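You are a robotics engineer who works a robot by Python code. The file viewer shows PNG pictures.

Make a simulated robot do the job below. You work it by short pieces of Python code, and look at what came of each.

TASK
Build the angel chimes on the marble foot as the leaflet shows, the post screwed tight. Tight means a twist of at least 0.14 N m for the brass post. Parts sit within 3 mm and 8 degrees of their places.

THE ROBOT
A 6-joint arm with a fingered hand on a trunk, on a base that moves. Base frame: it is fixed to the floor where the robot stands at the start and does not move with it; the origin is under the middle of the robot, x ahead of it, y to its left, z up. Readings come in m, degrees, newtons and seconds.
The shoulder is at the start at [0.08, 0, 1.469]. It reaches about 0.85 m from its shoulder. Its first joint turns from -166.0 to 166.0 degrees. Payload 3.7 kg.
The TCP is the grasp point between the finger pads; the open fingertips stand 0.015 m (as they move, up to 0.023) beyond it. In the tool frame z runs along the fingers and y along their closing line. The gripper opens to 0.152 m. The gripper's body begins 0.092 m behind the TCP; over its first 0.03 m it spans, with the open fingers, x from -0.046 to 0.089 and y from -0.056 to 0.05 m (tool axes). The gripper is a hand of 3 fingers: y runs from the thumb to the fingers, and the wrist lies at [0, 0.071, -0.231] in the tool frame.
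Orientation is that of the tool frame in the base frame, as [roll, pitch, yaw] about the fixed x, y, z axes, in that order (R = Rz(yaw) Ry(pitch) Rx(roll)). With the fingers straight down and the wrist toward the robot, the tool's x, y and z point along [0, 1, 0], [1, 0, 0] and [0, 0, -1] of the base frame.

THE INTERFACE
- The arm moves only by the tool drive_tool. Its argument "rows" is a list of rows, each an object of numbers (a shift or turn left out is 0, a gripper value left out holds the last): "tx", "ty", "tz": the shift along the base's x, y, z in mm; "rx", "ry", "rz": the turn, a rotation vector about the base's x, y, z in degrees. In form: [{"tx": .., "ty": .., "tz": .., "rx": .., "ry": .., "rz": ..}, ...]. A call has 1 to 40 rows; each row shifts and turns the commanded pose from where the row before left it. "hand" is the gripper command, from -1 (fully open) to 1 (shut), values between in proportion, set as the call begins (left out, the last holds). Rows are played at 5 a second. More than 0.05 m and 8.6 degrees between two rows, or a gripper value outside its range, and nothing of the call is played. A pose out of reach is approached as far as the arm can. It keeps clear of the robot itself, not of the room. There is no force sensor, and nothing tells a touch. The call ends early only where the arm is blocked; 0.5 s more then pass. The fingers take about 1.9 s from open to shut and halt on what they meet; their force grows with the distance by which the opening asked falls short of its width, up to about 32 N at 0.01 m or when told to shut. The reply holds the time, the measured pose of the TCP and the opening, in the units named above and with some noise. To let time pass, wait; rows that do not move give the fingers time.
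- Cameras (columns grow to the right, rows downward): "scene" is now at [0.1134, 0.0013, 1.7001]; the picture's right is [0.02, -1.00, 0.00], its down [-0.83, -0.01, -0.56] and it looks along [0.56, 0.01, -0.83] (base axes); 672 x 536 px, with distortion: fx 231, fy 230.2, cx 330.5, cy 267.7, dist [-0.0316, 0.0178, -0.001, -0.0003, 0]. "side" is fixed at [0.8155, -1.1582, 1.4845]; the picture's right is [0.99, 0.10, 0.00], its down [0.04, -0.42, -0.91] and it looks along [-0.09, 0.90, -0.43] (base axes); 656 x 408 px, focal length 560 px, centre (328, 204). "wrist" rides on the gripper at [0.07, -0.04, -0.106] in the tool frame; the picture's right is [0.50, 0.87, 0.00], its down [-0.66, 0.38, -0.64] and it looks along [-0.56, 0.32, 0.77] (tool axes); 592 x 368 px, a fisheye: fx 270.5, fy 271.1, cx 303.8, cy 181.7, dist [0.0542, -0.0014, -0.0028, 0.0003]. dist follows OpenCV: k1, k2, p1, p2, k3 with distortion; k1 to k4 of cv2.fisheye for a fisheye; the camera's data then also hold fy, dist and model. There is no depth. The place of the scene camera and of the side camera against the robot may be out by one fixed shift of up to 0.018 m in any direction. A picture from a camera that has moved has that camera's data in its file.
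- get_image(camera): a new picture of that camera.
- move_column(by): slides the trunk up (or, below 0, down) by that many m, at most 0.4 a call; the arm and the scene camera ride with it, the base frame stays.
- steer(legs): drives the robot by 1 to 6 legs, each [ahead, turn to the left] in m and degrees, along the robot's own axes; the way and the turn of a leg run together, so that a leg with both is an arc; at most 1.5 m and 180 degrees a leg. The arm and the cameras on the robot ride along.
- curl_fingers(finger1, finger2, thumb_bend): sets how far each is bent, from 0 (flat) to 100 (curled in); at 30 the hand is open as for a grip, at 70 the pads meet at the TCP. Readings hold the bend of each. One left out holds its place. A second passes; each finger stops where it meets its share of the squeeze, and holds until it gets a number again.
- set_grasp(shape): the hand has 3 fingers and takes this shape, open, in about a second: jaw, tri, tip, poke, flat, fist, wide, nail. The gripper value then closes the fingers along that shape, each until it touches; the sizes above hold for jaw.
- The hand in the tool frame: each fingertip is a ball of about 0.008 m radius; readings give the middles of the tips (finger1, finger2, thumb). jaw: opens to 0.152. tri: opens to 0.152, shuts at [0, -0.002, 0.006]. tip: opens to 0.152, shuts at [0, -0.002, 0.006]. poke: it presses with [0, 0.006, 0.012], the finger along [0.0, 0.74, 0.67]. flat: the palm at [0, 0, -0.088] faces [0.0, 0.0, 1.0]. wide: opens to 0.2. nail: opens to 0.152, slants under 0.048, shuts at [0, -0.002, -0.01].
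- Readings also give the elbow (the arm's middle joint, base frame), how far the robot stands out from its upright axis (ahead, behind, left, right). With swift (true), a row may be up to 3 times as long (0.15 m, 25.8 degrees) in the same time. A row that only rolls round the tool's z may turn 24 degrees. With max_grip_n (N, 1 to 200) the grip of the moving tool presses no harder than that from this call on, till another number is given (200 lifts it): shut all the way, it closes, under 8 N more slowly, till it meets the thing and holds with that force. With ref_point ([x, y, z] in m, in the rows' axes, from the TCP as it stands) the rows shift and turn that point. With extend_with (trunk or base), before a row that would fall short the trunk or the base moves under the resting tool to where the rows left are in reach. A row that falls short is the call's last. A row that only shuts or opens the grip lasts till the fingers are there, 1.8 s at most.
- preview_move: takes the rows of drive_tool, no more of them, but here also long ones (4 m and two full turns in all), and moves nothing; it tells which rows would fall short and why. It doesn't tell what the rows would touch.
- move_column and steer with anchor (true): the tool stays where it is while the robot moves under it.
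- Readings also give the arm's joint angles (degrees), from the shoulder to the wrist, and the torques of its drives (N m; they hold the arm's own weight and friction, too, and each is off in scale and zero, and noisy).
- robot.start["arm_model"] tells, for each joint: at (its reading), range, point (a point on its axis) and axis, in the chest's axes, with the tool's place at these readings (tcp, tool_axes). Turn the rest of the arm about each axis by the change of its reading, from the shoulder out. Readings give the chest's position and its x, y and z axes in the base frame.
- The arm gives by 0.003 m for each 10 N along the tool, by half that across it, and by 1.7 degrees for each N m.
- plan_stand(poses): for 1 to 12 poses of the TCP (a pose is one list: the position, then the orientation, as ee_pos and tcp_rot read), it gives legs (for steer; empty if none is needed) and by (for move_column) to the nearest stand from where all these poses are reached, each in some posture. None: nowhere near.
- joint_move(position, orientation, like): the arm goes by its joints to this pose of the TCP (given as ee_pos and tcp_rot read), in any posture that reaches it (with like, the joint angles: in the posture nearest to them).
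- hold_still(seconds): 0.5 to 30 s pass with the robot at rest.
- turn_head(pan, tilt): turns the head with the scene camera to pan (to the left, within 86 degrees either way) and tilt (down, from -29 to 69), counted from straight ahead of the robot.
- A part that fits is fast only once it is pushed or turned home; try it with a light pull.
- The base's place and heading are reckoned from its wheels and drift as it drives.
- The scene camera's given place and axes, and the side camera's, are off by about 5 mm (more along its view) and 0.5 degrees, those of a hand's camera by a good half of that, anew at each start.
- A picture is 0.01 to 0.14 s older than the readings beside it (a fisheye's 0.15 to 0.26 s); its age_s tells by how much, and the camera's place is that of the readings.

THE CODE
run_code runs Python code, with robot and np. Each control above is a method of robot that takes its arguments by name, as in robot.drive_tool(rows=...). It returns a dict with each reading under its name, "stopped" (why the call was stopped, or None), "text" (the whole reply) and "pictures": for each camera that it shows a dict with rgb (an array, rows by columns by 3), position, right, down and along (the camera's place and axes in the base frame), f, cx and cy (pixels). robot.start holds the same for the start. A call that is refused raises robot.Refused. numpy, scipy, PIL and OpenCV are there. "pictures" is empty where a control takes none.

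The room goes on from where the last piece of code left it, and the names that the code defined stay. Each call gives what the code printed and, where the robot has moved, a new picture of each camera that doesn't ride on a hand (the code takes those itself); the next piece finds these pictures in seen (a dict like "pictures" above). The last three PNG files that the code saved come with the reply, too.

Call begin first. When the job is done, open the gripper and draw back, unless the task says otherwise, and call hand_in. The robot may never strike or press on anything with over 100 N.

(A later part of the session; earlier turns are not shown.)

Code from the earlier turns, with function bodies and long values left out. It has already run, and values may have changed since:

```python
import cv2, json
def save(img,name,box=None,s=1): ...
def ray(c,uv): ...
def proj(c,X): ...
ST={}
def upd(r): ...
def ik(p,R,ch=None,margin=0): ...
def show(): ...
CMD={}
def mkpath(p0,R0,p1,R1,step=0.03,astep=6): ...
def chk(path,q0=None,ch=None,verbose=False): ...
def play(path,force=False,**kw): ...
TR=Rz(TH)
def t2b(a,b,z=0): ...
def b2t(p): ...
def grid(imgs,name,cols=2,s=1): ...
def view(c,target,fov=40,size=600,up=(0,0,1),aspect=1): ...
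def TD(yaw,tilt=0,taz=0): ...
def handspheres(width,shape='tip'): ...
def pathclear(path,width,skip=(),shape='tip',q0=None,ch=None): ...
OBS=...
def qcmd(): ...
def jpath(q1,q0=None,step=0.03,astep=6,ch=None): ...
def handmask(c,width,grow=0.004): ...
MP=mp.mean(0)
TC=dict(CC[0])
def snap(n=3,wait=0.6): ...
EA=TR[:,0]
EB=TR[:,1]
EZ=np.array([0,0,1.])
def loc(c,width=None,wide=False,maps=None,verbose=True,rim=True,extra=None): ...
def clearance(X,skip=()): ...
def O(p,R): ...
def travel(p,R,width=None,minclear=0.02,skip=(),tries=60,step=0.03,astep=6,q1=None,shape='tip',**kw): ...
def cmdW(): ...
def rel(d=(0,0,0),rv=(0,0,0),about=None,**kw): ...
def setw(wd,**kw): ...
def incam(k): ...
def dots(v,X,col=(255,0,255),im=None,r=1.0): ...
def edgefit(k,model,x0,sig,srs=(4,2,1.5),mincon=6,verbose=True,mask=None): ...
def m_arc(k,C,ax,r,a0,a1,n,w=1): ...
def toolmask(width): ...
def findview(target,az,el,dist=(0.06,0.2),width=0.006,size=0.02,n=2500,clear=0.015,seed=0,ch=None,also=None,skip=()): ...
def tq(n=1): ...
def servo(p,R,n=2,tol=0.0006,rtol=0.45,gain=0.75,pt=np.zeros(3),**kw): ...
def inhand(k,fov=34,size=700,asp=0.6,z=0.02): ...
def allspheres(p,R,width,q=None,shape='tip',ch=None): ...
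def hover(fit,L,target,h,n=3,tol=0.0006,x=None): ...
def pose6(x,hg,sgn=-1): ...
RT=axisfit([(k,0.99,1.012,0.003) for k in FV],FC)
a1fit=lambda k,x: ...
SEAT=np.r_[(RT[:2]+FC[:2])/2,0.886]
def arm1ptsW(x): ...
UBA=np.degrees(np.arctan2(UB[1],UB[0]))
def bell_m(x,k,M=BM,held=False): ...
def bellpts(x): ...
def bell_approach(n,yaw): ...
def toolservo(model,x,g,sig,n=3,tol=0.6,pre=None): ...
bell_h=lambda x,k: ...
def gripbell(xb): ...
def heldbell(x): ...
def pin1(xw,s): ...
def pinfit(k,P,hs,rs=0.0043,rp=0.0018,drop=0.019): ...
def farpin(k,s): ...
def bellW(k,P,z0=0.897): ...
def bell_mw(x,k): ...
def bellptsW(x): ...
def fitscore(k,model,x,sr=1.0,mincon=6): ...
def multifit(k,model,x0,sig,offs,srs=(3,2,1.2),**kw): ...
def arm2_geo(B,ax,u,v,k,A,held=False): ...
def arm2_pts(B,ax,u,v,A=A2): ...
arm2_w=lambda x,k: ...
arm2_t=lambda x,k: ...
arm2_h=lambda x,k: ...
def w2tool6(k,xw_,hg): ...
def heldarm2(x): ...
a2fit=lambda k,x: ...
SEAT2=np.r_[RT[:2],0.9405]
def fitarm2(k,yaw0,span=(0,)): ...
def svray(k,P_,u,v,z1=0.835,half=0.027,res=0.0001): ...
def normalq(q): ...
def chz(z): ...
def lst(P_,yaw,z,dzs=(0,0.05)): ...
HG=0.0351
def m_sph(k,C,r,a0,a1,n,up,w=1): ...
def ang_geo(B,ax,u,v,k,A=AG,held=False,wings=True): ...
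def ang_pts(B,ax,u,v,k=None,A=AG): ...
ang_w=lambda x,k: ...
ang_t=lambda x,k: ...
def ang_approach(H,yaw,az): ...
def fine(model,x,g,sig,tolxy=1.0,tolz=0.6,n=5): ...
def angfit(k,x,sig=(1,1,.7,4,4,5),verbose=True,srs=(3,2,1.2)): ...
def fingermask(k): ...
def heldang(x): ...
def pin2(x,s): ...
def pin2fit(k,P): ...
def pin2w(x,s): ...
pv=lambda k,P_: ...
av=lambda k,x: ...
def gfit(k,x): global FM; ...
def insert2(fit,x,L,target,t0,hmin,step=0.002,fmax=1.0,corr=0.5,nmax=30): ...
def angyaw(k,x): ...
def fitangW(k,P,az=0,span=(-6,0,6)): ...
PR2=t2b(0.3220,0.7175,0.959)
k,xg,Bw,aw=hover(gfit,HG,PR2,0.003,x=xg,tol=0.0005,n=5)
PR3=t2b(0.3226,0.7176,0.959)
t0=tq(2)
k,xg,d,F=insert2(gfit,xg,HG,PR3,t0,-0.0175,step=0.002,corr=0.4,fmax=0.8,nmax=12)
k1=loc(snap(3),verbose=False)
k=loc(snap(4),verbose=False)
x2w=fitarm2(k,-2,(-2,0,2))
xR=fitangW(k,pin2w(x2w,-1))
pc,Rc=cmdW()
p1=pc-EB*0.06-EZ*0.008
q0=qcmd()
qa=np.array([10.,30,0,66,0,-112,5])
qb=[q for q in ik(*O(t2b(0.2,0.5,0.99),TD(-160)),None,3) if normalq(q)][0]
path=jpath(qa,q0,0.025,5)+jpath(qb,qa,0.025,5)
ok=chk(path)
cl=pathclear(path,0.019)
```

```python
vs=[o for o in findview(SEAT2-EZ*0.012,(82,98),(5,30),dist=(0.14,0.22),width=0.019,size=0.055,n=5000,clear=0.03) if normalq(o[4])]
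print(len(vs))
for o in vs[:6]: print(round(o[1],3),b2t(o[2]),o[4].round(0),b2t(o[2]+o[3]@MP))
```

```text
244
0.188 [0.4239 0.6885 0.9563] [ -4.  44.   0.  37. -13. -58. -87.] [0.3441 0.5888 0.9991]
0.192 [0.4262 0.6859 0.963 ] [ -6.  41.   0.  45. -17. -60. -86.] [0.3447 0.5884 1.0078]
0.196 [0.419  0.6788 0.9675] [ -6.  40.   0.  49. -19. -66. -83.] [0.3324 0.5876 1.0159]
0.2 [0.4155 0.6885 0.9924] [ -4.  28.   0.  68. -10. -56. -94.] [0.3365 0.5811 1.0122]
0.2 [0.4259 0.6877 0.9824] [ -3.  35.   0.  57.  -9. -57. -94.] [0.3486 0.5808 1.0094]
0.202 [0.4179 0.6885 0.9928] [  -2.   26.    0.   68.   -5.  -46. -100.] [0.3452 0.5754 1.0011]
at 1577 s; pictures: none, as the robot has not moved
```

```python
v2=[o for o in vs if b2t(o[2])[0]<0.3]
print(len(v2))
for o in v2[:4]: print(round(o[1],3),b2t(o[2]),o[4].round(0),b2t(o[2]+o[3]@MP))
o=v2[0];VSIDE=o
travel(o[2],o[3],step=0.02,minclear=0.03,q1=min(ik(*O(o[2],o[3]),None,3),key=lambda q:np.abs(q-o[4]).sum()))
k=loc(snap(6));kside=k
x2w=fitarm2(k,-3,(-3,0,3))
save(dots(view(k,SEAT2-EZ*0.015,50,1000,EZ),np.r_[arm2_pts(*pose6(x2w,0,1)),arm1ptsW(np.r_[SEAT*1000,0,0,UBA])]),'a.png');show()
```

```text
164
0.19 [0.2979 0.6405 0.8954] [ 16.  15.   0.  57.  81. -70.  62.] [0.3193 0.5959 1.0207]
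0.201 [0.2487 0.6972 1.0248] [   5.   42.    0.   45.   34.  -90. -163.] [0.314  0.5799 1.013 ]
0.191 [0.2274 0.6762 0.9383] [ 12.  20.   0.  67.  54. -74. 153.] [0.312  0.5759 0.9689]
0.193 [0.2517 0.6534 0.9155] [ 11.  10.   0.  79.  58. -65. 118.] [0.3174 0.5888 1.0138]
loc 10 35 med 0.52 corr [-0.9  1.2 -0.4  0.9  0.5 -3.1] sd [0.2 0.2 0.1 0.6 1.  0.4]
   5.56 [739.1 414.7 940.6   0.9   0.  107.8]
   5.50 [739.1 414.7 940.8   1.   -0.1 112.5]
   5.04 [739.2 414.7 941.    0.8  -0.2 113.8]
arm2 offset [ 0.  -0.1  0.1] tilt [0.9 0. ] yaw -6.6
t 1589.2 pos [0.7648, 0.2998, 0.8958] rot [-144.5, -14.1, -4.0] w 0.0192 q [15.6, 15.2, 0.0, 57.4, 81.0, -69.6, 61.9] base [0.2879, 0.0137, 25.3] chz 1.4706 stopped None
at 1589 s; pictures: scene, side, a.png
```

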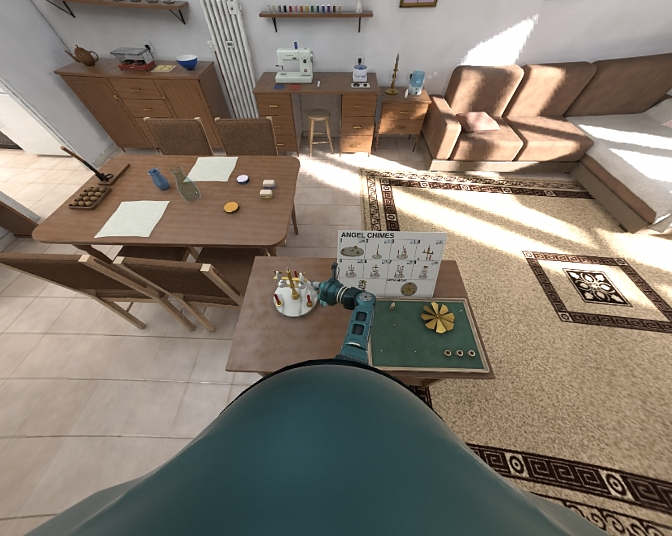

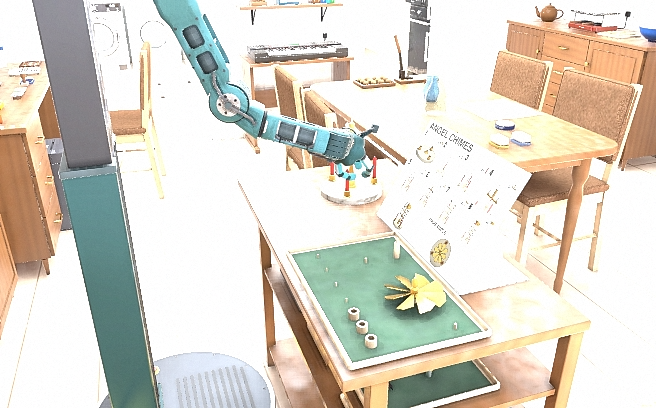

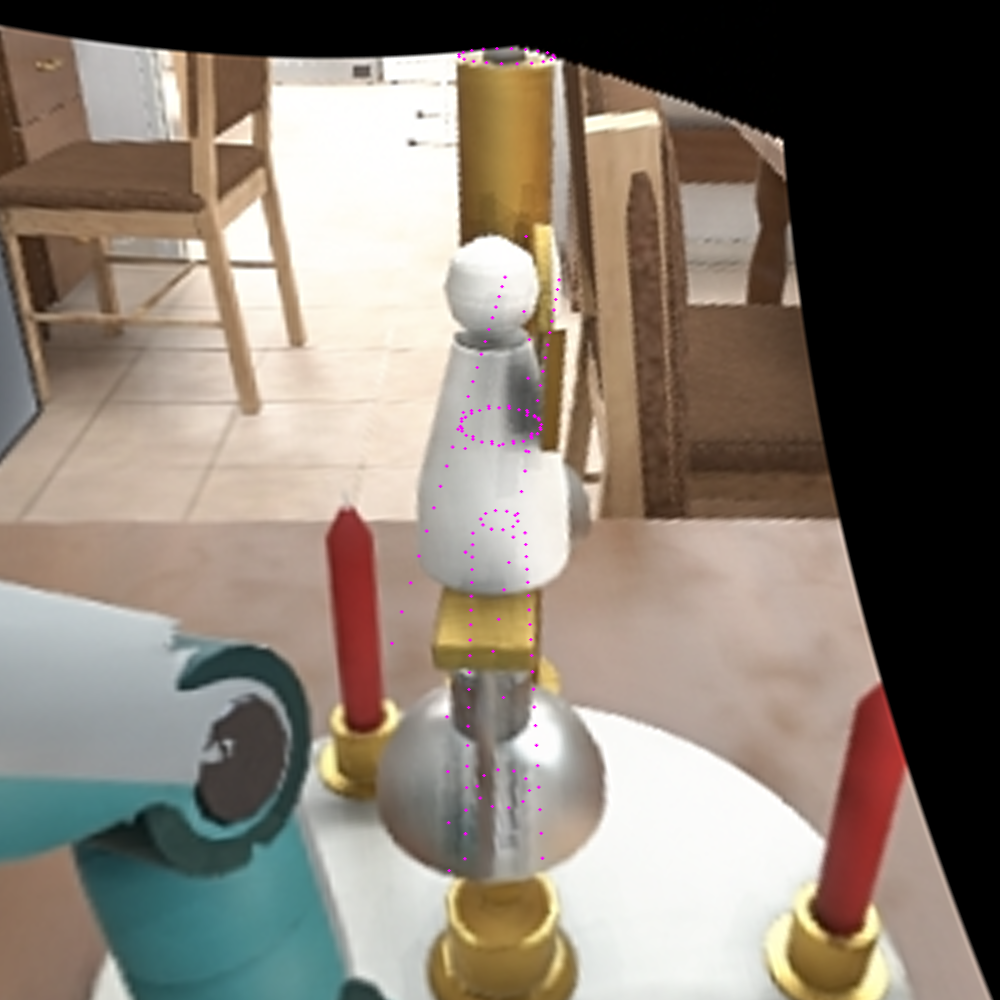

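```python
vw=view(k,SEAT2-EZ*0.015,50,1000,EZ)
def hitb(v,uv,b):
    o,d=ray(v,uv);t=(b-b2t(o)[1])/(TR.T@d)[1];return b2t(o+d*t)
c0=b2t(RT);print(c0,'UB az',UBA-np.degrees(np.arctan2(EA[1],EA[0])))
for nm,uv,db in(('tube',(505.5,150),0),('barend',(484,655),-0.064),('angel',(494,530),-0.044),('head',(492,283),-0.044),('bell',(491.5,790),-0.04),('knob',(491,700),-0.04),('base',(502,965),0),('striker',(486,760),-0.0613)):
    X=hitb(vw,uv,c0[1]+db);print(nm,(X*1000).round(1),'da %.1f'%((X[0]-c0[0])*1000),'yaw %.1f'%(np.degrees((X[0]-c0[0])/-db)) if db else '')
```

```text
[0.3234 0.7623 1.0205] UB az 89.64000000000001
tube [324.2 762.3 985.2] da 0.8 
barend [320.6 698.3 942.5] da -2.8 yaw -2.5
angel [322.  718.3 947. ] da -1.4 yaw -1.9
head [321.9 718.3 980.2] da -1.6 yaw -2.1
bell [321.5 722.3 896.3] da -1.9 yaw -2.8
knob [321.5 722.3 914.7] da -1.9 yaw -2.8
base [323.9 762.3 798.3] da 0.5 
striker [320.7 701.  923.4] da -2.7 yaw -2.5
at 1589 s; pictures: none, as the robot has not moved
```

```python
OBS['bellR']=('c',0.3212,0.7222,0.018,0.895,0.905);OBS['bellR2']=('c',0.3212,0.7222,0.014,0.895,0.911);OBS['bellRk']=('c',0.3212,0.7222,0.006,0.89,0.923)
OBS['stR']=('c',0.3203,0.701,0.0015,0.90,0.94)
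def pushsearch(C,skipfor,widths=(0.0,0.02,0.05),n=6000,seed=0,camaz=(55,125),push=EA):
    rg=np.random.default_rng(seed);out=[];q0=np.array(ST['joint angles'])
    for it in range(n):
        wd=rg.choice(widths);fi=rg.integers(3);S=handspheres(wd);tip=S[fi*18+17,:3]
        R=TD(rg.uniform(-240,60),rg.uniform(0,75),rg.uniform(-30,120))
        # the last link must not lead the tip in the push direction
        p=C-R@tip;cam=p+R@MP;d=TR.T@(C+push*0.02-cam);az=np.degrees(np.arctan2(d[1],d[0]))
        if not camaz[0]<az<camaz[1]: continue
        if (R@(S[fi*18+12,:3]-tip))@push>-0.004: continue
        X=allspheres(*O(p+push*0.003,R),wd);keep=np.ones(len(X),bool);keep[fi*18+14:fi*18+18]=False
        c1=clearance(X[keep]);c2=clearance(X[~keep],skipfor);c=min(c1[0],c2[0])
        if c<0.004: continue
        so=[q for q in ik(*O(p,R),None,6) if normalq(q)]
        if not so: continue
        if clearance(allspheres(*O(p,R),wd,so[0])[len(X):])[0]<0.02: continue
        out.append((c,wd,fi,p,R,so[0],az,c1,c2))
    out.sort(key=lambda o:-o[0]);return out
CB=t2b(0.3212-0.0175-0.0078,0.7222,0.9025)
ps=pushsearch(CB,('bellR','bellR2'),n=12000)
print(len(ps))
for o in ps[:10]: print('%.1f'%(o[0]*1000),o[1],o[2],b2t(o[3]),o[5].round(0),'az %.0f'%o[6],o[7][1],o[8][1],(TR.T@o[4][:,2]).round(2))
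CK=t2b(0.3212-0.006-0.008,0.7222,0.9195)
pk=pushsearch(CK,('bellR','bellR2','bellRk'),n=12000)
print(len(pk))
for o in pk[:6]: print('%.1f'%(o[0]*1000),o[1],o[2],b2t(o[3]),o[5].round(0),'az %.0f'%o[6],o[7][1],o[8][1],(TR.T@o[4][:,2]).round(2))
```

```text
173
12.6 0.05 1 [0.2988 0.6888 0.9031] [ -17.    4.    0.   50. -150.  -49.    6.] az 57 candR pinR [ 0.87  0.25 -0.44]
12.2 0.05 1 [0.3029 0.6894 0.9027] [ -10.    1.    0.   68. -152.  -19.    3.] az 67 bellR pinR [ 0.72  0.33 -0.62]
12.1 0.05 1 [0.2989 0.6891 0.9066] [ -18.    0.    0.   70. -121.  -29.  -32.] az 59 bellR pinR [ 0.75  0.17 -0.64]
11.1 0.05 1 [0.2993 0.6889 0.905 ] [-16.   2.   0.  79. -66. -24. -86.] az 65 bellR pinR [ 0.57  0.18 -0.8 ]
10.7 0.05 1 [0.2996 0.6895 0.909 ] [-19.   3.   0.  80. -63. -30. -97.] az 65 bellR pinR [ 0.54  0.08 -0.84]
10.6 0.05 1 [0.3182 0.6972 0.9011] [  6.  14.   0.  58.  92. -36. 108.] az 100 bellR pinR [ 0.36  0.6  -0.72]
10.5 0.05 1 [0.2973 0.6887 0.9036] [-17.   4.   0.  81. -52. -31. -97.] az 65 candR pinR [ 0.5   0.17 -0.85]
10.4 0.05 1 [0.3214 0.7007 0.9059] [  2.  16.   0.  65.  65. -39. 124.] az 111 bellR pinR [ 0.25  0.45 -0.86]
10.4 0.05 1 [0.3191 0.6981 0.9052] [  0.  14.   0.  69.  53. -34. 138.] az 107 bellR2 pinR [ 0.26  0.4  -0.88]
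10.4 0.05 1 [0.3102 0.6929 0.8948] [  3.   9.   0.  66.  74. -22. 140.] az 88 bellR pinR [ 0.38  0.58 -0.72]
0
at 1589 s; pictures: none, as the robot has not moved
```

```python
setw(0.0);print(ST['fingertips'],ST['gripper_width'])
ps=pushsearch(CB,('bellR','bellR2','pinR','barA'),widths=(0.0,),n=9000,camaz=(-180,180))
print(len(ps))
for o in ps[:14]: print('%.1f'%(o[0]*1000),o[1],o[2],b2t(o[3]),o[5].round(0),'az %.0f'%o[6],o[7][1],o[8][1],(TR.T@o[4][:,2]).round(2))
print(handspheres(0.0)[[17,35,53]])
```

```text
[[0.0067, 0.0047, 0.0073], [-0.006, 0.0042, 0.0067], [-0.0007, -0.0075, 0.0061]] 0.0001
31
5.4 0.0 2 [0.2862 0.7248 0.9027] [ -13.    3.    0.   51. -152.  -34.   50.] az 50 bellR candR [ 0.77  0.58 -0.26]
5.3 0.0 2 [0.2861 0.724  0.9018] [ -13.    1.    0.   60. -152.  -28.   31.] az 55 bellR candR [ 0.74  0.53 -0.42]
5.1 0.0 2 [0.2862 0.7198 0.9017] [ -33.    5.    0.   63. -118.  -30.  -90.] az 7 candR candR [ 0.74 -0.28 -0.61]
5.0 0.0 0 [0.2864 0.7253 0.9024] [  5.  11.   0.  43. 107. -71.   6.] az 26 bellR candR [ 0.78  0.45 -0.43]
5.0 0.0 2 [0.2864 0.7247 0.9042] [ -11.    1.    0.   61. -139.  -20.   42.] az 48 bellR candR [ 0.73  0.61 -0.3 ]
4.8 0.0 0 [0.2861 0.7211 0.9008] [-30.  12.   0.  73.  -9. -65.  71.] az -54 bellR candR [ 0.75 -0.37 -0.55]
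4.8 0.0 2 [0.2865 0.7255 0.9028] [ -23.   -0.    0.   71. -100.  -33.  -25.] az 47 bellR stR [ 0.74  0.34 -0.58]
4.7 0.0 0 [0.2863 0.7249 0.9014] [ -7.   3.   0.  78.  58. -50.  45.] az -29 bellR candR [ 0.74  0.11 -0.67]
4.7 0.0 1 [0.2863 0.7246 0.9012] [-26.  12.   0.  77. -24. -84.  -3.] az -8 bellR candR [ 0.74  0.08 -0.67]
4.7 0.0 0 [0.2863 0.7247 0.9011] [ -8.   3.   0.  78.  56. -50.  44.] az -30 bellR candR [ 0.75  0.1  -0.66]
4.6 0.0 2 [0.2865 0.7255 0.9033] [ -20.   -1.    0.   71. -100.  -29.  -18.] az 47 bellR candR [ 0.74  0.41 -0.54]
4.6 0.0 0 [0.2862 0.7206 0.9006] [-31.  11.   0.  71. -13. -64.  71.] az -52 bellR candR [ 0.78 -0.38 -0.5 ]
4.4 0.0 2 [0.2866 0.7254 0.9043] [ -15.    1.    0.   59. -128.  -26.   37.] az 43 bellR candR [ 0.79  0.56 -0.26]
4.4 0.0 0 [0.2862 0.7244 0.9012] [-10.   3.   0.  80.  47. -52.  50.] az -37 candR candR [ 0.73  0.05 -0.68]
[[ 0.0069  0.004   0.006   0.008 ]
 [-0.0069  0.004   0.006   0.008 ]
 [-0.     -0.008   0.006   0.008 ]]
at 1591 s; pictures: scene, side
```

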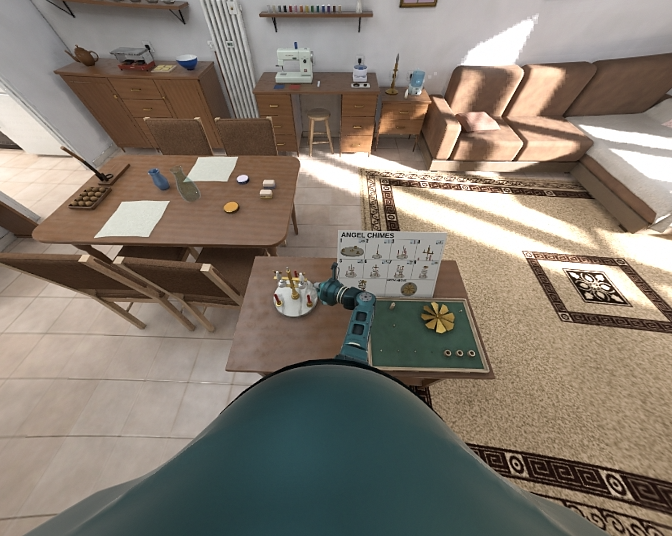

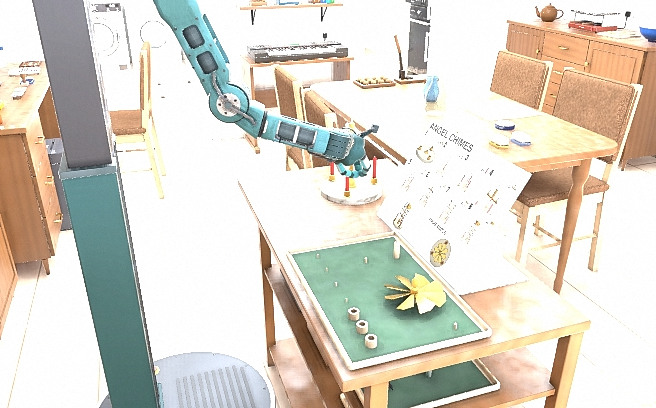

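```python
BELLS=('bellR','bellR2','bellRk','pinR')
def bellgap(X,a0=0.3212,b0=0.7222):
    # X: spheres in the map frame; distance to the bell (dome of 18 x 16 mm and knob)
    T=np.array([b2t(x) for x in X[:,:3]]);r=np.hypot(T[:,0]-a0,T[:,1]-b0);z=T[:,2]
    th=np.linspace(0,1.25,25);pr=np.r_[np.c_[0.018*np.cos(th),0.897+0.0165*np.sin(th)],np.c_[np.full(12,0.006),np.linspace(0.912,0.9225,12)]]
    D=np.hypot(r[:,None]-pr[:,0],z[:,None]-pr[:,1])-X[:,3:4];i,j=np.unravel_index(D.argmin(),D.shape);return D[i,j],i,j
S0_=handspheres(0.0);rg=np.random.default_rng(1);out=[]
for it in range(5000):
    R=TD(rg.uniform(-240,60),rg.uniform(35,80),rg.uniform(-45,45));z=rg.uniform(0.914,0.924)
    ctr=t2b(0.28,0.7222,z);p=ctr-R@np.array([0,0,0.006])
    so=[q for q in ik(*O(p+EA*0.02,R),None,6) if normalq(q)]
    if not so or abs(so[0][4])>100: continue
    sub=[15,16,17,33,34,35,51,52,53]
    for _ in range(3):
        g_,i,j=bellgap(np.c_[S0_[sub,:3]@R.T+p,S0_[sub,3]]);p=p+EA*g_
    if j<27: continue
    X=np.c_[S0_[sub,:3]@R.T+p,S0_[sub,3]];lat=b2t(X[i,:3])[1]-0.7222
    if abs(lat)>0.003: continue
    c=clearance(allspheres(*O(p+EA*0.003,R),0.0,so[0]),BELLS)
    out.append((c[0],c[1],p,R,so[0],i,j,lat))
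out.sort(key=lambda o:-o[0]);print(len(out))
for o in out[:14]:
    cam=b2t(o[2]+o[3]@MP);print('%.1f'%(o[0]*1000),o[1],b2t(o[2]),o[4].round(0),o[5],o[6],'lat %.1f'%(o[7]*1000),(TR.T@o[3][:,2]).round(2),'cam',cam.round(3))
```

```text
892
1.9 barB [0.2978 0.7241 0.9208] [-28.  10.   0.  79.  -4. -65.  68.] 2 36 lat 2.9 [ 0.77 -0.31 -0.55] cam [0.242 0.834 0.974]
1.0 angR [0.2981 0.7226 0.9197] [-18.   4.   0.  84.  17. -57.  45.] 2 36 lat 2.3 [ 0.84 -0.06 -0.54] cam [0.222 0.808 0.991]
0.7 angR [0.2987 0.7219 0.9194] [-35.   8.   0.  68. -58. -71.   8.] 5 36 lat 0.7 [ 0.92  0.04 -0.4 ] cam [0.168 0.71  0.888]
0.6 barB [0.2977 0.7236 0.9185] [-23.  12.   0.  80.   5. -73.  59.] 2 33 lat 3.0 [ 0.72 -0.23 -0.66] cam [0.241 0.827 0.984]
0.6 angR [0.2995 0.7217 0.9206] [-34.   7.   0.  68. -63. -68.   7.] 5 36 lat 1.4 [ 0.92  0.08 -0.37] cam [0.171 0.699 0.886]
0.5 angR [0.2977 0.7243 0.922 ] [-28.  12.   0.  78.  -3. -66.  74.] 2 36 lat 2.1 [ 0.73 -0.35 -0.59] cam [0.253 0.836 0.982]
0.5 barB [0.2976 0.7244 0.9202] [-40.  37.   0.  22. -59. -94.   7.] 5 35 lat 2.6 [ 0.71 -0.36 -0.6 ] cam [0.164 0.736 0.933]
0.4 angR [0.2985 0.7221 0.9193] [-35.   9.   0.  68. -56. -74.   7.] 5 36 lat 0.5 [ 0.9   0.02 -0.43] cam [0.167 0.715 0.892]
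0.4 angR [0.2997 0.7231 0.9233] [-23.   3.   0.  83.   6. -51.  55.] 2 36 lat 2.5 [ 0.87 -0.16 -0.46] cam [0.224 0.819 0.98 ]
0.4 barB [0.2991 0.7253 0.9234] [-35.  15.   0.  68. -23. -60.  92.] 2 36 lat 2.4 [ 0.75 -0.51 -0.42] cam [0.261 0.85  0.959]
0.1 angR [0.299  0.7213 0.9209] [-10.   4.   0.  84.  30. -65.  23.] 2 36 lat 2.9 [ 0.83  0.15 -0.54] cam [0.206 0.785 0.995]
0.0 angR [0.2986 0.7223 0.9208] [-36.  11.   0.  66. -59. -78.   0.] 5 36 lat 1.7 [ 0.88 -0.02 -0.48] cam [0.166 0.707 0.903]
0.0 angR [0.2998 0.7235 0.9234] [-26.   4.   0.  82.   0. -48.  65.] 2 36 lat 2.1 [ 0.87 -0.22 -0.44] cam [0.231 0.824 0.981]
-0.1 angR [0.2979 0.7225 0.9206] [-17.   6.   0.  85.  18. -65.  46.] 2 36 lat 2.4 [ 0.79 -0.05 -0.61] cam [0.227 0.807 0.998]
at 1591 s; pictures: none, as the robot has not moved
```

```python
def pushsearch2(C,skipfor,push,widths,n=8000,seed=0,back=0.03,tiltmax=70):
    rg=np.random.default_rng(seed);out=[];HS={w:handspheres(w) for w in widths}
    for it in range(n):
        wd=rg.choice(widths);fi=rg.integers(3);S=HS[wd];tip=S[fi*18+17,:3]
        R=TD(rg.uniform(-240,120),rg.uniform(0,tiltmax),rg.uniform(-90,120));p=C-R@tip
        if (R@(S[fi*18+12,:3]-tip))@push>-0.004: continue
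        keep=np.ones(len(S),bool);keep[fi*18+14:fi*18+18]=False
        X=allspheres(*O(p+push*0.003,R),wd);c1=clearance(X[keep])
        if c1[0]<0.009: continue
        c2=clearance(X[~keep],skipfor);c=min(c1[0],c2[0])
        if c<0.009: continue
        so=[q for q in ik(*O(p,R),None,8) if normalq(q) and abs(q[4])<100 and q[5]<-30]
        if not so: continue
        if clearance(allspheres(*O(p,R),wd,so[0])[len(X):])[0]<0.025: continue
        cb=min(clearance(allspheres(*O(p-push*s,R),wd),skipfor)[0] for s in(0.01,0.02,back))
        cam=p+R@MP;d=TR.T@(C+push*0.02-cam);az=np.degrees(np.arctan2(d[1],d[0]))
        out.append((min(c,cb),wd,fi,p,R,so[0],az,c1,c2,cb))
    out.sort(key=lambda o:-o[0]);return out
CB=t2b(0.3212-0.0245,0.7222,0.9055)
ps=pushsearch2(CB,BELLS+('barA',),EA,(0.06,0.09,0.12,0.15),n=14000)
print(len(ps))
for o in ps[:16]: print('%.1f'%(o[0]*1000),o[1],o[2],b2t(o[3]),o[5].round(0),'az %.0f'%o[6],o[7][1],o[8][1],'%.0f'%(o[9]*1000),(TR.T@o[4][:,2]).round(2))
```

```text
2144
15.2 0.15 0 [0.2817 0.6403 0.9043] [-20.   1.   0.  81. -30. -67.  16.] az 10 bellR candR 17 [ 0.9  -0.08 -0.43]
15.1 0.15 0 [0.3042 0.6562 0.9557] [-28.   4.   0.  77. -61. -74.   3.] az 26 bellR candR 17 [ 0.93 -0.07 -0.35]
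15.1 0.15 0 [0.2736 0.6432 0.9176] [-28.   4.   0.  77. -41. -76.  29.] az 6 bellR candR 17 [ 0.9  -0.24 -0.37]
15.1 0.15 0 [0.2617 0.6494 0.8853] [-21.   2.   0.  81. -18. -70.  31.] az -5 bellR candR 17 [ 0.85 -0.19 -0.5 ]
15.1 0.15 2 [0.2891 0.7933 0.948 ] [-40.   7.   0.  75. -54. -68.   3.] az -15 bellR candR 17 [ 0.9   0.23 -0.36]
15.1 0.15 0 [0.2612 0.6502 0.8834] [-20.   2.   0.  81. -15. -71.  29.] az -5 bellR candR 17 [ 0.83 -0.16 -0.53]
15.1 0.15 1 [0.2988 0.7985 0.9386] [-25.   5.   0.  80.  27. -43.  42.] az -53 bellR candR 17 [ 0.9   0.08 -0.43]
15.0 0.15 2 [0.3119 0.6598 0.9584] [ -6.   1.   0.  92.  27. -57.  34.] az -14 bellR candR 17 [ 0.89 -0.07 -0.45]
15.0 0.15 0 [0.2962 0.6437 0.9332] [-23.   6.   0.  82. -42. -79.   1.] az 18 bellR candR 17 [ 0.86 -0.1  -0.5 ]
15.0 0.15 0 [0.2725 0.6427 0.9015] [-20.   4.   0.  83. -22. -80.  16.] az 4 bellR candR 17 [ 0.81 -0.14 -0.56]
15.0 0.15 0 [0.29   0.6422 0.9275] [-23.   6.   0.  82. -38. -82.   5.] az 14 bellR candR 17 [ 0.84 -0.14 -0.52]
15.0 0.15 0 [0.3056 0.655  0.9538] [-28.   8.   0.  78. -55. -83.  -5.] az 22 bellR candR 17 [ 0.87 -0.14 -0.47]
15.0 0.15 0 [0.2636 0.6512 0.8774] [-14.   2.   0.  82.  -5. -72.  18.] az -2 bellR candR 17 [ 0.8  -0.06 -0.59]
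15.0 0.15 0 [0.3169 0.6689 0.9661] [-26.   4.   0.  79. -68. -65.  -8.] az 35 bellR candR 17 [ 0.93  0.05 -0.36]
15.0 0.15 0 [0.306  0.6461 0.9379] [-21.   3.   0.  82. -47. -66.  -2.] az 26 bellR candR 17 [ 0.91  0.02 -0.41]
15.0 0.15 0 [0.2935 0.6429 0.9305] [-23.   6.   0.  82. -40. -81.   2.] az 16 bellR candR 17 [ 0.85 -0.12 -0.52]
at 1591 s; pictures: none, as the robot has not moved
```

```python
q0=qcmd()
sel=[o for o in ps if 62<o[6]<118 and o[0]>0.012]
print(len(sel))
def visible(o,targets):
    m=toolmask(o[1]);r=[]
    for T in targets:
        uv=proj(TC,o[4].T@(T-o[3]));r.append(bool(5<uv[0]<587 and 5<uv[1]<363 and m[int(uv[1]),int(uv[0])]==0))
    return r
tg=[t2b(0.3212,0.7222,0.92),t2b(0.339,0.7222,0.9),t2b(0.3212,0.698,0.942),t2b(0.3236,0.7617,0.97),t2b(0.3236,0.7617,0.80)]
for o in sel[:20]: print('%.1f'%(o[0]*1000),o[1],o[2],b2t(o[3]),o[5].round(0),'az %.0f'%o[6],o[7][1],o[8][1],(TR.T@o[4][:,2]).round(2),visible(o,tg))
```

```text
29
13.7 0.15 1 [0.2951 0.6394 0.9139] [-17.   1.   0.  81. -74. -36. -83.] az 63 bellR2 candR [ 0.6  -0.02 -0.8 ] [True, True, True, False, True]
13.4 0.15 1 [0.3252 0.6731 0.9664] [ -26.    7.    0.   80.  -77.  -32. -128.] az 66 bellR2 candR [ 0.63 -0.37 -0.69] [True, True, True, False, True]
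13.3 0.15 2 [0.2573 0.6676 0.8566] [ 11.   5.   0.  58.  98. -56.  53.] az 67 bellR candR [ 0.55  0.38 -0.74] [True, True, False, False, True]
13.3 0.15 0 [0.3348 0.7712 0.9609] [-26.   9.   0.  79. -67. -31. -84.] az 63 bellR2 candR [ 0.63  0.23 -0.74] [True, True, True, True, True]
13.1 0.15 1 [0.3159 0.6505 0.9432] [ -19.    4.    0.   83.  -68.  -32. -115.] az 72 bellR2 candR [ 0.57 -0.18 -0.8 ] [True, True, True, False, True]
13.0 0.15 1 [0.3025 0.6413 0.9243] [ -17.    3.    0.   83.  -66.  -36. -100.] az 67 bellR2 candR [ 0.54 -0.08 -0.83] [True, True, True, False, True]
13.0 0.12 2 [0.2811 0.6612 0.8792] [ 10.   6.   0.  66.  82. -59.  47.] az 64 bellR2 candR [ 0.61  0.26 -0.75] [True, True, True, False, True]
12.8 0.12 2 [0.295  0.6639 0.87  ] [ 15.  20.   0.  27.  99. -75.  10.] az 63 bellR candR [ 0.71  0.42 -0.56] [True, True, True, False, True]
12.7 0.15 1 [0.317  0.658  0.9544] [ -24.    7.    0.   81.  -71.  -39. -121.] az 70 bellR2 candR [ 0.54 -0.32 -0.77] [True, True, True, False, True]
12.6 0.15 2 [0.2383 0.6761 0.8682] [  5.  -1.   0.  77.  77. -41.  90.] az 65 bellR2 candR [ 0.41  0.31 -0.86] [True, True, True, False, True]
12.6 0.15 1 [0.3544 0.674  0.9411] [  3.  10.   0.  69.  97. -33.  77.] az 104 bellR2 candR [ 0.62  0.33 -0.71] [True, True, True, False, True]
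12.6 0.15 2 [0.2516 0.6597 0.8742] [  7.   2.   0.  77.  69. -50.  82.] az 70 bellR2 candR [ 0.42  0.23 -0.88] [True, True, True, False, True]
12.6 0.12 2 [0.2628 0.6763 0.868 ] [  7.   2.   0.  65.  96. -48.  56.] az 64 bellR2 candR [ 0.57  0.32 -0.75] [True, True, True, False, True]
12.6 0.15 2 [0.2721 0.6427 0.9048] [  1.   5.   0.  87.  42. -61.  85.] az 68 bellR2 candR [ 0.45 -0.05 -0.89] [True, True, True, False, True]
12.5 0.15 1 [0.2883 0.6414 0.8874] [ -9.   3.   0.  81. -43. -34. -97.] az 65 bellR2 candR [ 0.48  0.22 -0.85] [True, True, True, False, True]
12.4 0.12 2 [0.2665 0.6685 0.8762] [  6.   2.   0.  72.  82. -48.  63.] az 65 bellR2 candR [ 0.56  0.23 -0.8 ] [True, True, True, False, True]
12.4 0.15 2 [0.283  0.6401 0.9046] [  4.   8.   0.  82.  46. -67.  76.] az 75 bellR2 candR [ 0.45  0.01 -0.89] [True, True, True, False, True]
12.3 0.09 2 [0.2975 0.6762 0.8785] [ 14.  22.   0.  27.  95. -78.  14.] az 64 bellR candR [ 0.66  0.48 -0.58] [True, True, True, False, True]
12.3 0.15 2 [0.3115 0.6404 0.9101] [  7.  17.   0.  71.  49. -80.  54.] az 80 bellR2 candR [ 0.49  0.11 -0.86] [True, True, True, False, True]
12.2 0.15 2 [0.3157 0.6412 0.9051] [  9.  19.   0.  65.  53. -81.  47.] az 81 bellR2 candR [ 0.5   0.2  -0.84] [True, True, True, False, True]
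at 1591 s; pictures: none, as the robot has not moved
```

```python
PO=sel[18];print(b2t(PO[3]),PO[5].round(0))
Rp=PO[4];pp=PO[3]
pc,Rc=cmdW();stage=pp-EA*0.06-EB*0.03+EZ*0.03
print(clearance(allspheres(*O(stage,Rp),0.15)),clearance(allspheres(*O(stage,Rp),0.075)),clearance(allspheres(*O(stage,Rp),0.0)))
travel(stage,Rp,step=0.015,minclear=0.025)
setw(0.15)
tips=[]
for i in range(6): upd(robot.hold_still(seconds=0.5));tips.append(ST['fingertips'])
print(np.mean(tips,0).round(4),handspheres(0.15)[53])
path=mkpath(CMD['p'],CMD['R'],*O(pp-EA*0.025,Rp),0.01);print(chk(path),pathclear(path,0.15))
k=loc(snap(3));m=handmask(k['raw'],0.15,0.0);im=k['rgb'].copy();im[cv2.Canny(m,50,100)>0]=(255,0,255);save(im,'a.png',None,2)
```

```text
[0.3115 0.6404 0.9101] [  7.  17.   0.  71.  49. -80.  54.]
(np.float64(0.05363818737687632), 'candR') (np.float64(0.05972444169916643), 'candR') (np.float64(0.08129126431148717), 'candR')
[[ 0.0723  0.0425  0.0066]
 [-0.0722  0.041   0.0076]
 [-0.0005 -0.0843  0.006 ]] [-0.    -0.083  0.006  0.008]
(True, 'margin 25 maxstep 3', array([  7.1047,  11.9236,   0.    ,  78.0501,  48.469 , -81.2692,  55.6264])) (0.0195, 'candR', 5)
loc 30 30 med 0.40 corr [-0.6  1.2 -0.7  0.5  1.4 -2.9] sd [0.2 0.1 0.1 0.4 0.7 0.3]
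at 1597 s; pictures: scene, side, a.png
```

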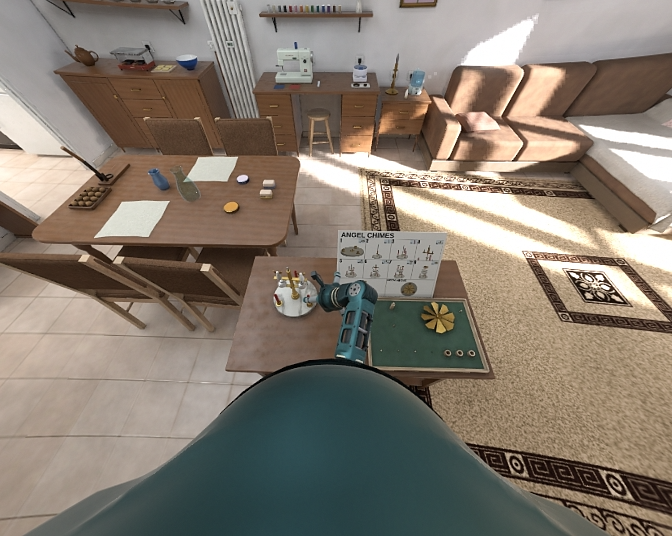

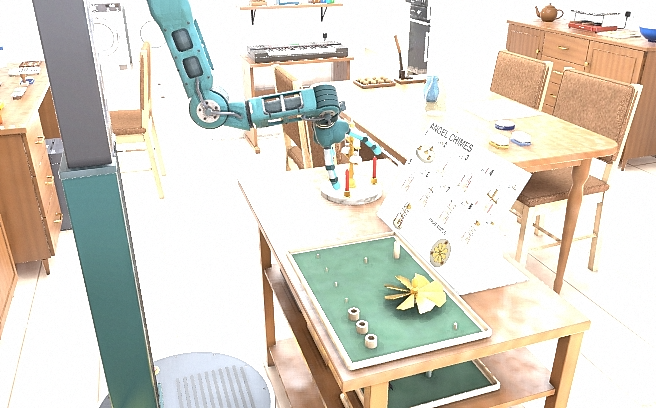

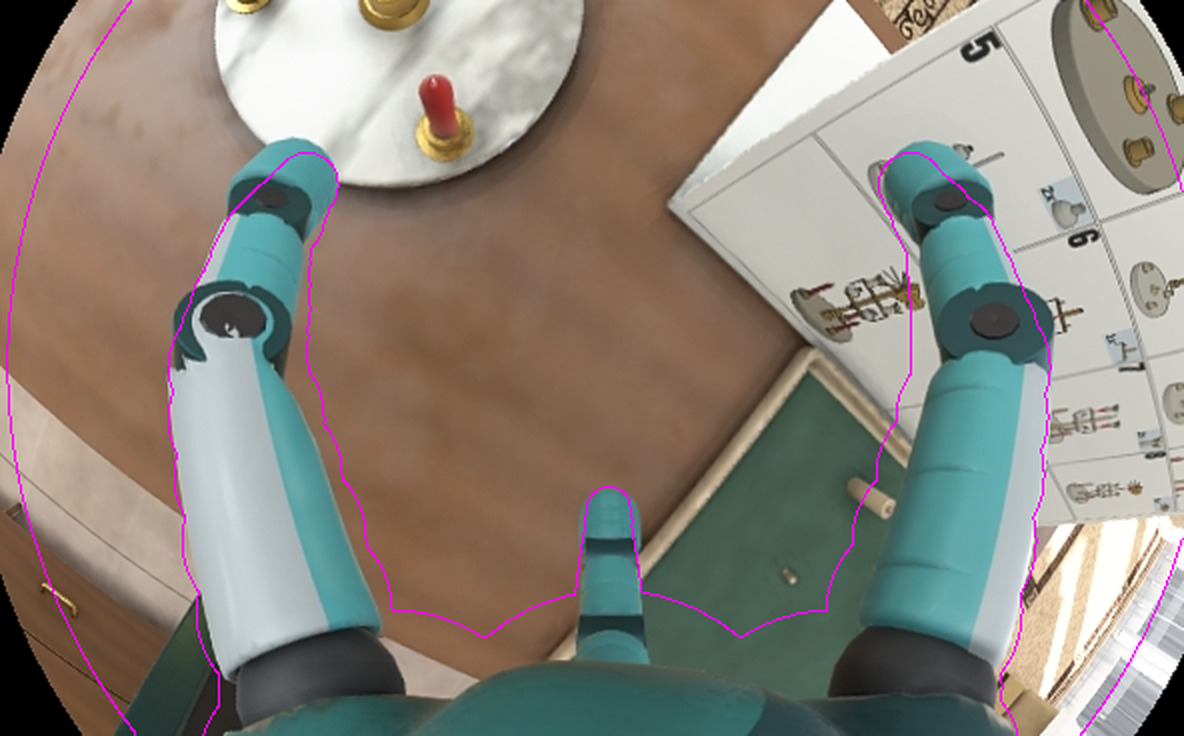

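```python
play(path);k=servo(pp-EA*0.025,Rp,n=1,tol=0.001)
rel(EA*0.013,step=0.004);k=loc(snap(4));TH=np.array([-0.0005,-0.0843,0.006])
print('thumb',b2t(k['pt']+k['Rt']@TH))
BR=t2b(0.3212,0.7222,0.897)
save(dots(view(k,BR+EZ*0.005,45,900,EZ),np.r_[bellptsW(np.r_[BR*1000,0,0]),m_sph(k,k['pt']+k['Rt']@TH,0.008,0,350,24,EZ)[0]]),'a.png');show()
```

```text
err mm [-1.2 -4.7 -1.4] deg [-0.31 -0.25  0.21] n 27
  err mm [-0.3 -0.3  0.1] deg [-0.05  0.01  0.19] n 32
loc 24 37 med 0.27 corr [-0.7  2.  -0.6  2.9  1.1 -2.3] sd [0.2 0.1 0.1 0.4 0.7 0.3]
thumb [0.2851 0.7233 0.9062]
t 1602.3 pos [0.7696, 0.2975, 0.9095] rot [-179.6, -30.4, 37.4] w 0.1506 q [7.4, 14.4, 0.0, 74.6, 48.5, -80.8, 54.7] base [0.2878, 0.0137, 25.3] chz 1.4706 stopped None
at 1602 s; pictures: scene, side, a.png
```

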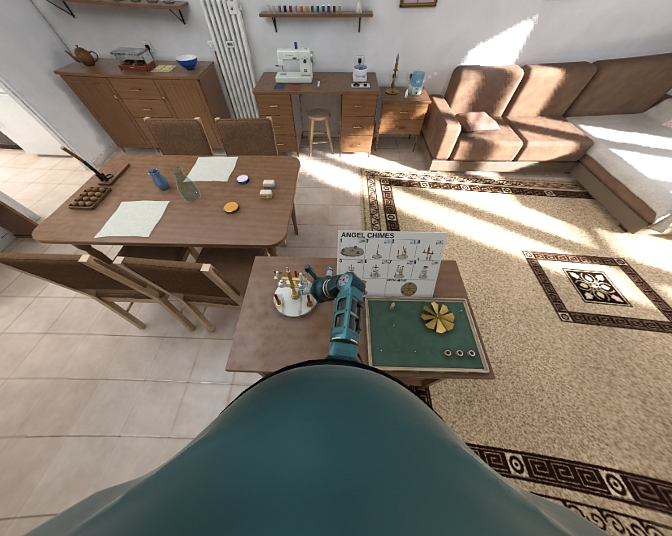

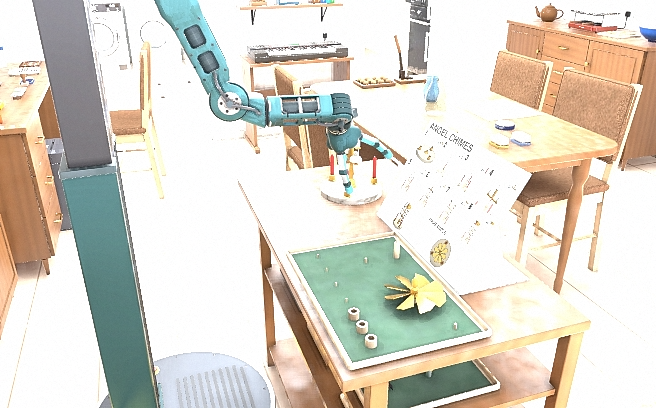

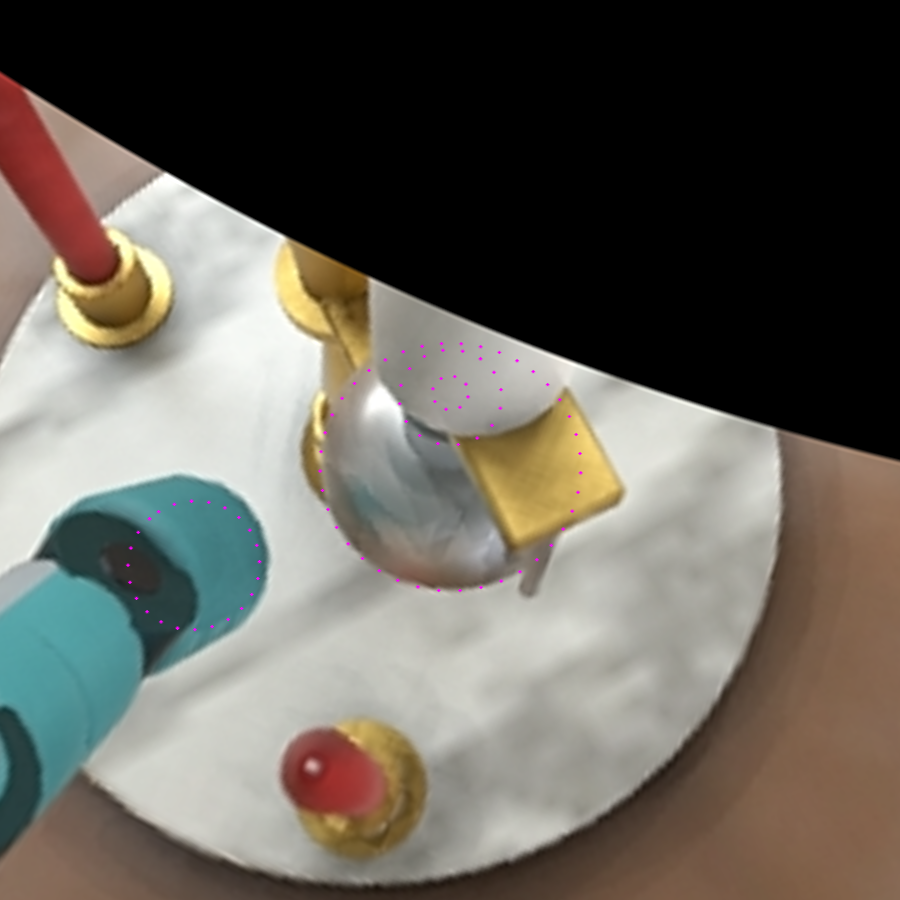

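```python
def bella(k,a0):
    m=lambda x,kk:m_arc(kk,t2b(x[0]*1e-3,x[1]*1e-3,0.8975),EZ,0.018,-75,15,24)
    X=m([a0,722.2],k)[0]
    m2=lambda x,kk:m_arc(kk,t2b(x[0]*1e-3,x[1]*1e-3,0.8975),EZ,0.018,-15,75,24)
    mm=m if b2t(X.mean(0))[0]<a0*1e-3 else m2
    return edgefit(k,mm,[a0,722.2],[2,1],srs=(3,2,1.2),mask=fingermask(k),verbose=False)
xa_=bella(k,321.4);print(xa_)
log=[]
for st in(0.005,0.002,0.0012,0.0012,0.001,0.001,0.001,0.001,0.001,0.001):
    rel(EA*st,step=0.001);k=loc(snap(3,0.5),verbose=False);xa_=bella(k,xa_[0]);print('thumb',(b2t(k['pt']+k['Rt']@TH)*1000).round(1),'bell',xa_.round(1))
    if xa_[0]>323.1: break
save(dots(view(k,BR+EZ*0.005,45,900,EZ),bellptsW(np.r_[t2b(*xa_*1e-3,0.897)*1000,0,0])),'a.png')
```

```text
[321.3859 722.1542]
thumb [288.8 721.3 905.5] bell [321.3 722.2]
thumb [291.4 722.2 906.4] bell [321.4 722.1]
thumb [292.5 722.2 905.3] bell [321.4 722.1]
thumb [293.9 722.1 905.6] bell [321.4 722.1]
thumb [293.8 722.2 905.5] bell [321.3 722.1]
thumb [295.3 722.5 905.6] bell [321.3 722.1]
thumb [296.3 722.6 905.3] bell [322.  722.2]
thumb [297.3 721.6 905.3] bell [322.7 722.3]
thumb [297.3 722.7 905.3] bell [322.6 722.2]
thumb [298.8 722.7 906.2] bell [323.5 722.2]
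at 1614 s; pictures: scene, side, a.png
```

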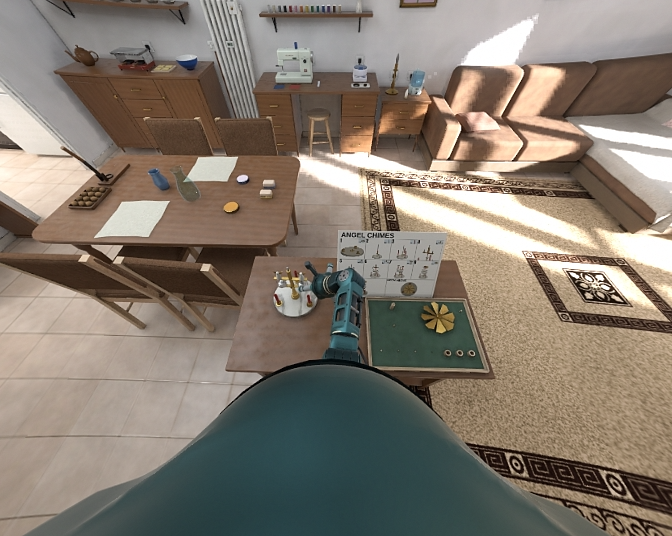

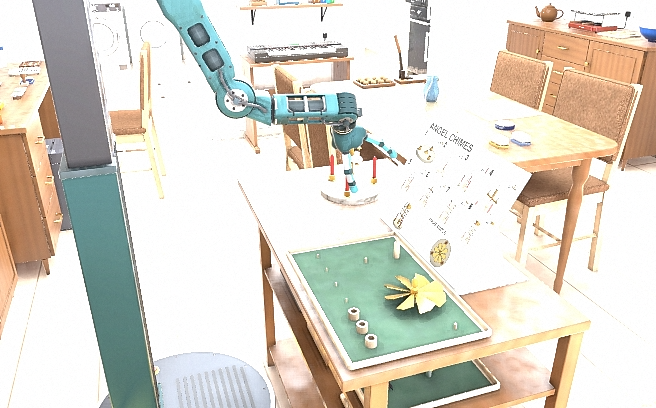

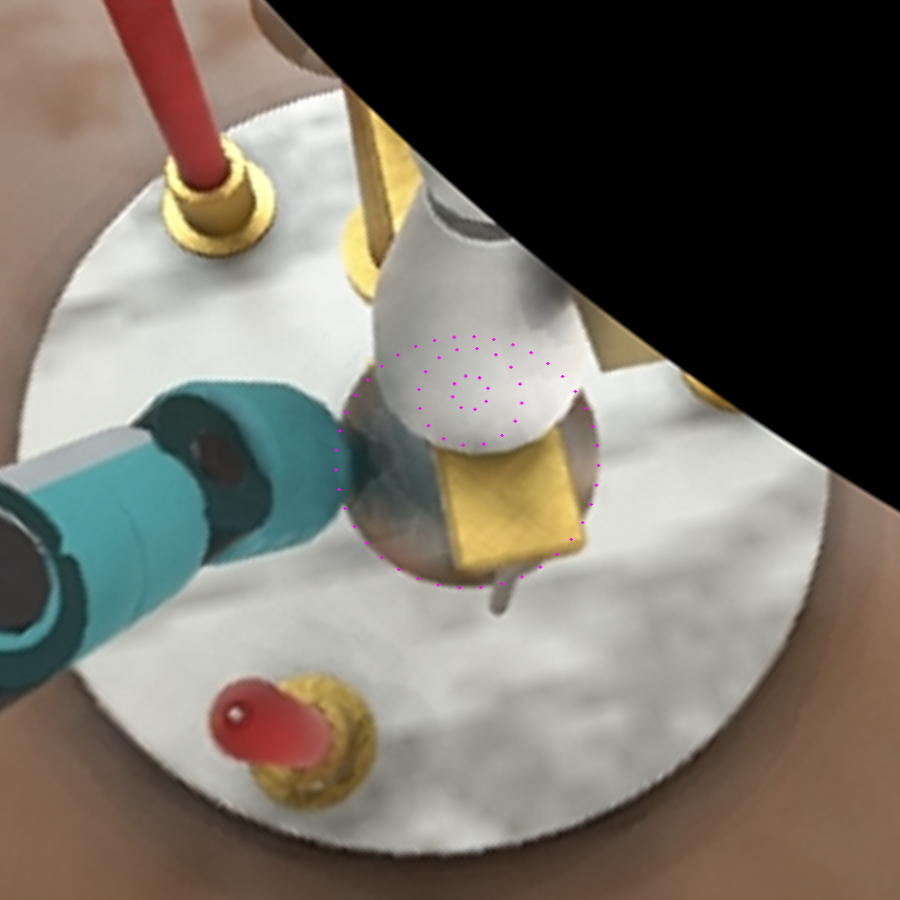

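```python
vw=view(k,BR+EZ*0.005,45,900,EZ)
def hitz(v,uv,z):
    o,d=ray(v,uv);t=(z-o[2])/d[2];return b2t(o+d*t)
c1=hitz(vw,(457,565),0.9436);c2=hitz(vw,(585,540),0.9436);print(c1,c2,(c1+c2)/2,np.linalg.norm(c1-c2))
rel(-EA*0.006,step=0.002);rel(-EA*0.02,step=0.006)
k=loc(snap(4));print(bella(k,323.3))
path=mkpath(CMD['p'],CMD['R'],*O(stage,Rp),0.01);ok=chk(path);cl=pathclear(path,0.15);print(ok,cl);assert ok[0] and cl[0]>0.012
play(path);setw(0.02)
o=VSIDE
travel(o[2],o[3],step=0.015,minclear=0.028)
k=loc(snap(6));kside2=k
vw=view(k,SEAT2-EZ*0.015,50,1000,EZ);save(vw['rgb'],'a.png')
```

```text
[0.3166 0.6988 0.9436] [0.3283 0.6985 0.9436] [0.3224 0.6987 0.9436] 0.011756642211466568
loc 23 33 med 0.35 corr [-0.2  1.4  0.4  1.3  1.5 -2. ] sd [0.2 0.1 0.1 0.4 0.7 0.3]
[323.4869 722.2755]
(True, 'margin 24 maxstep 3', array([ 12.9015,   6.4495,   0.    ,  91.9   ,  48.7283, -91.1457,  58.0792])) (0.0184, 'candR', 0)
loc 10 30 med 0.58 corr [-1.6  1.9 -0.6  1.4  1.  -1.6] sd [0.2 0.2 0.1 0.6 1.  0.4]
at 1624 s; pictures: scene, side, a.png
```

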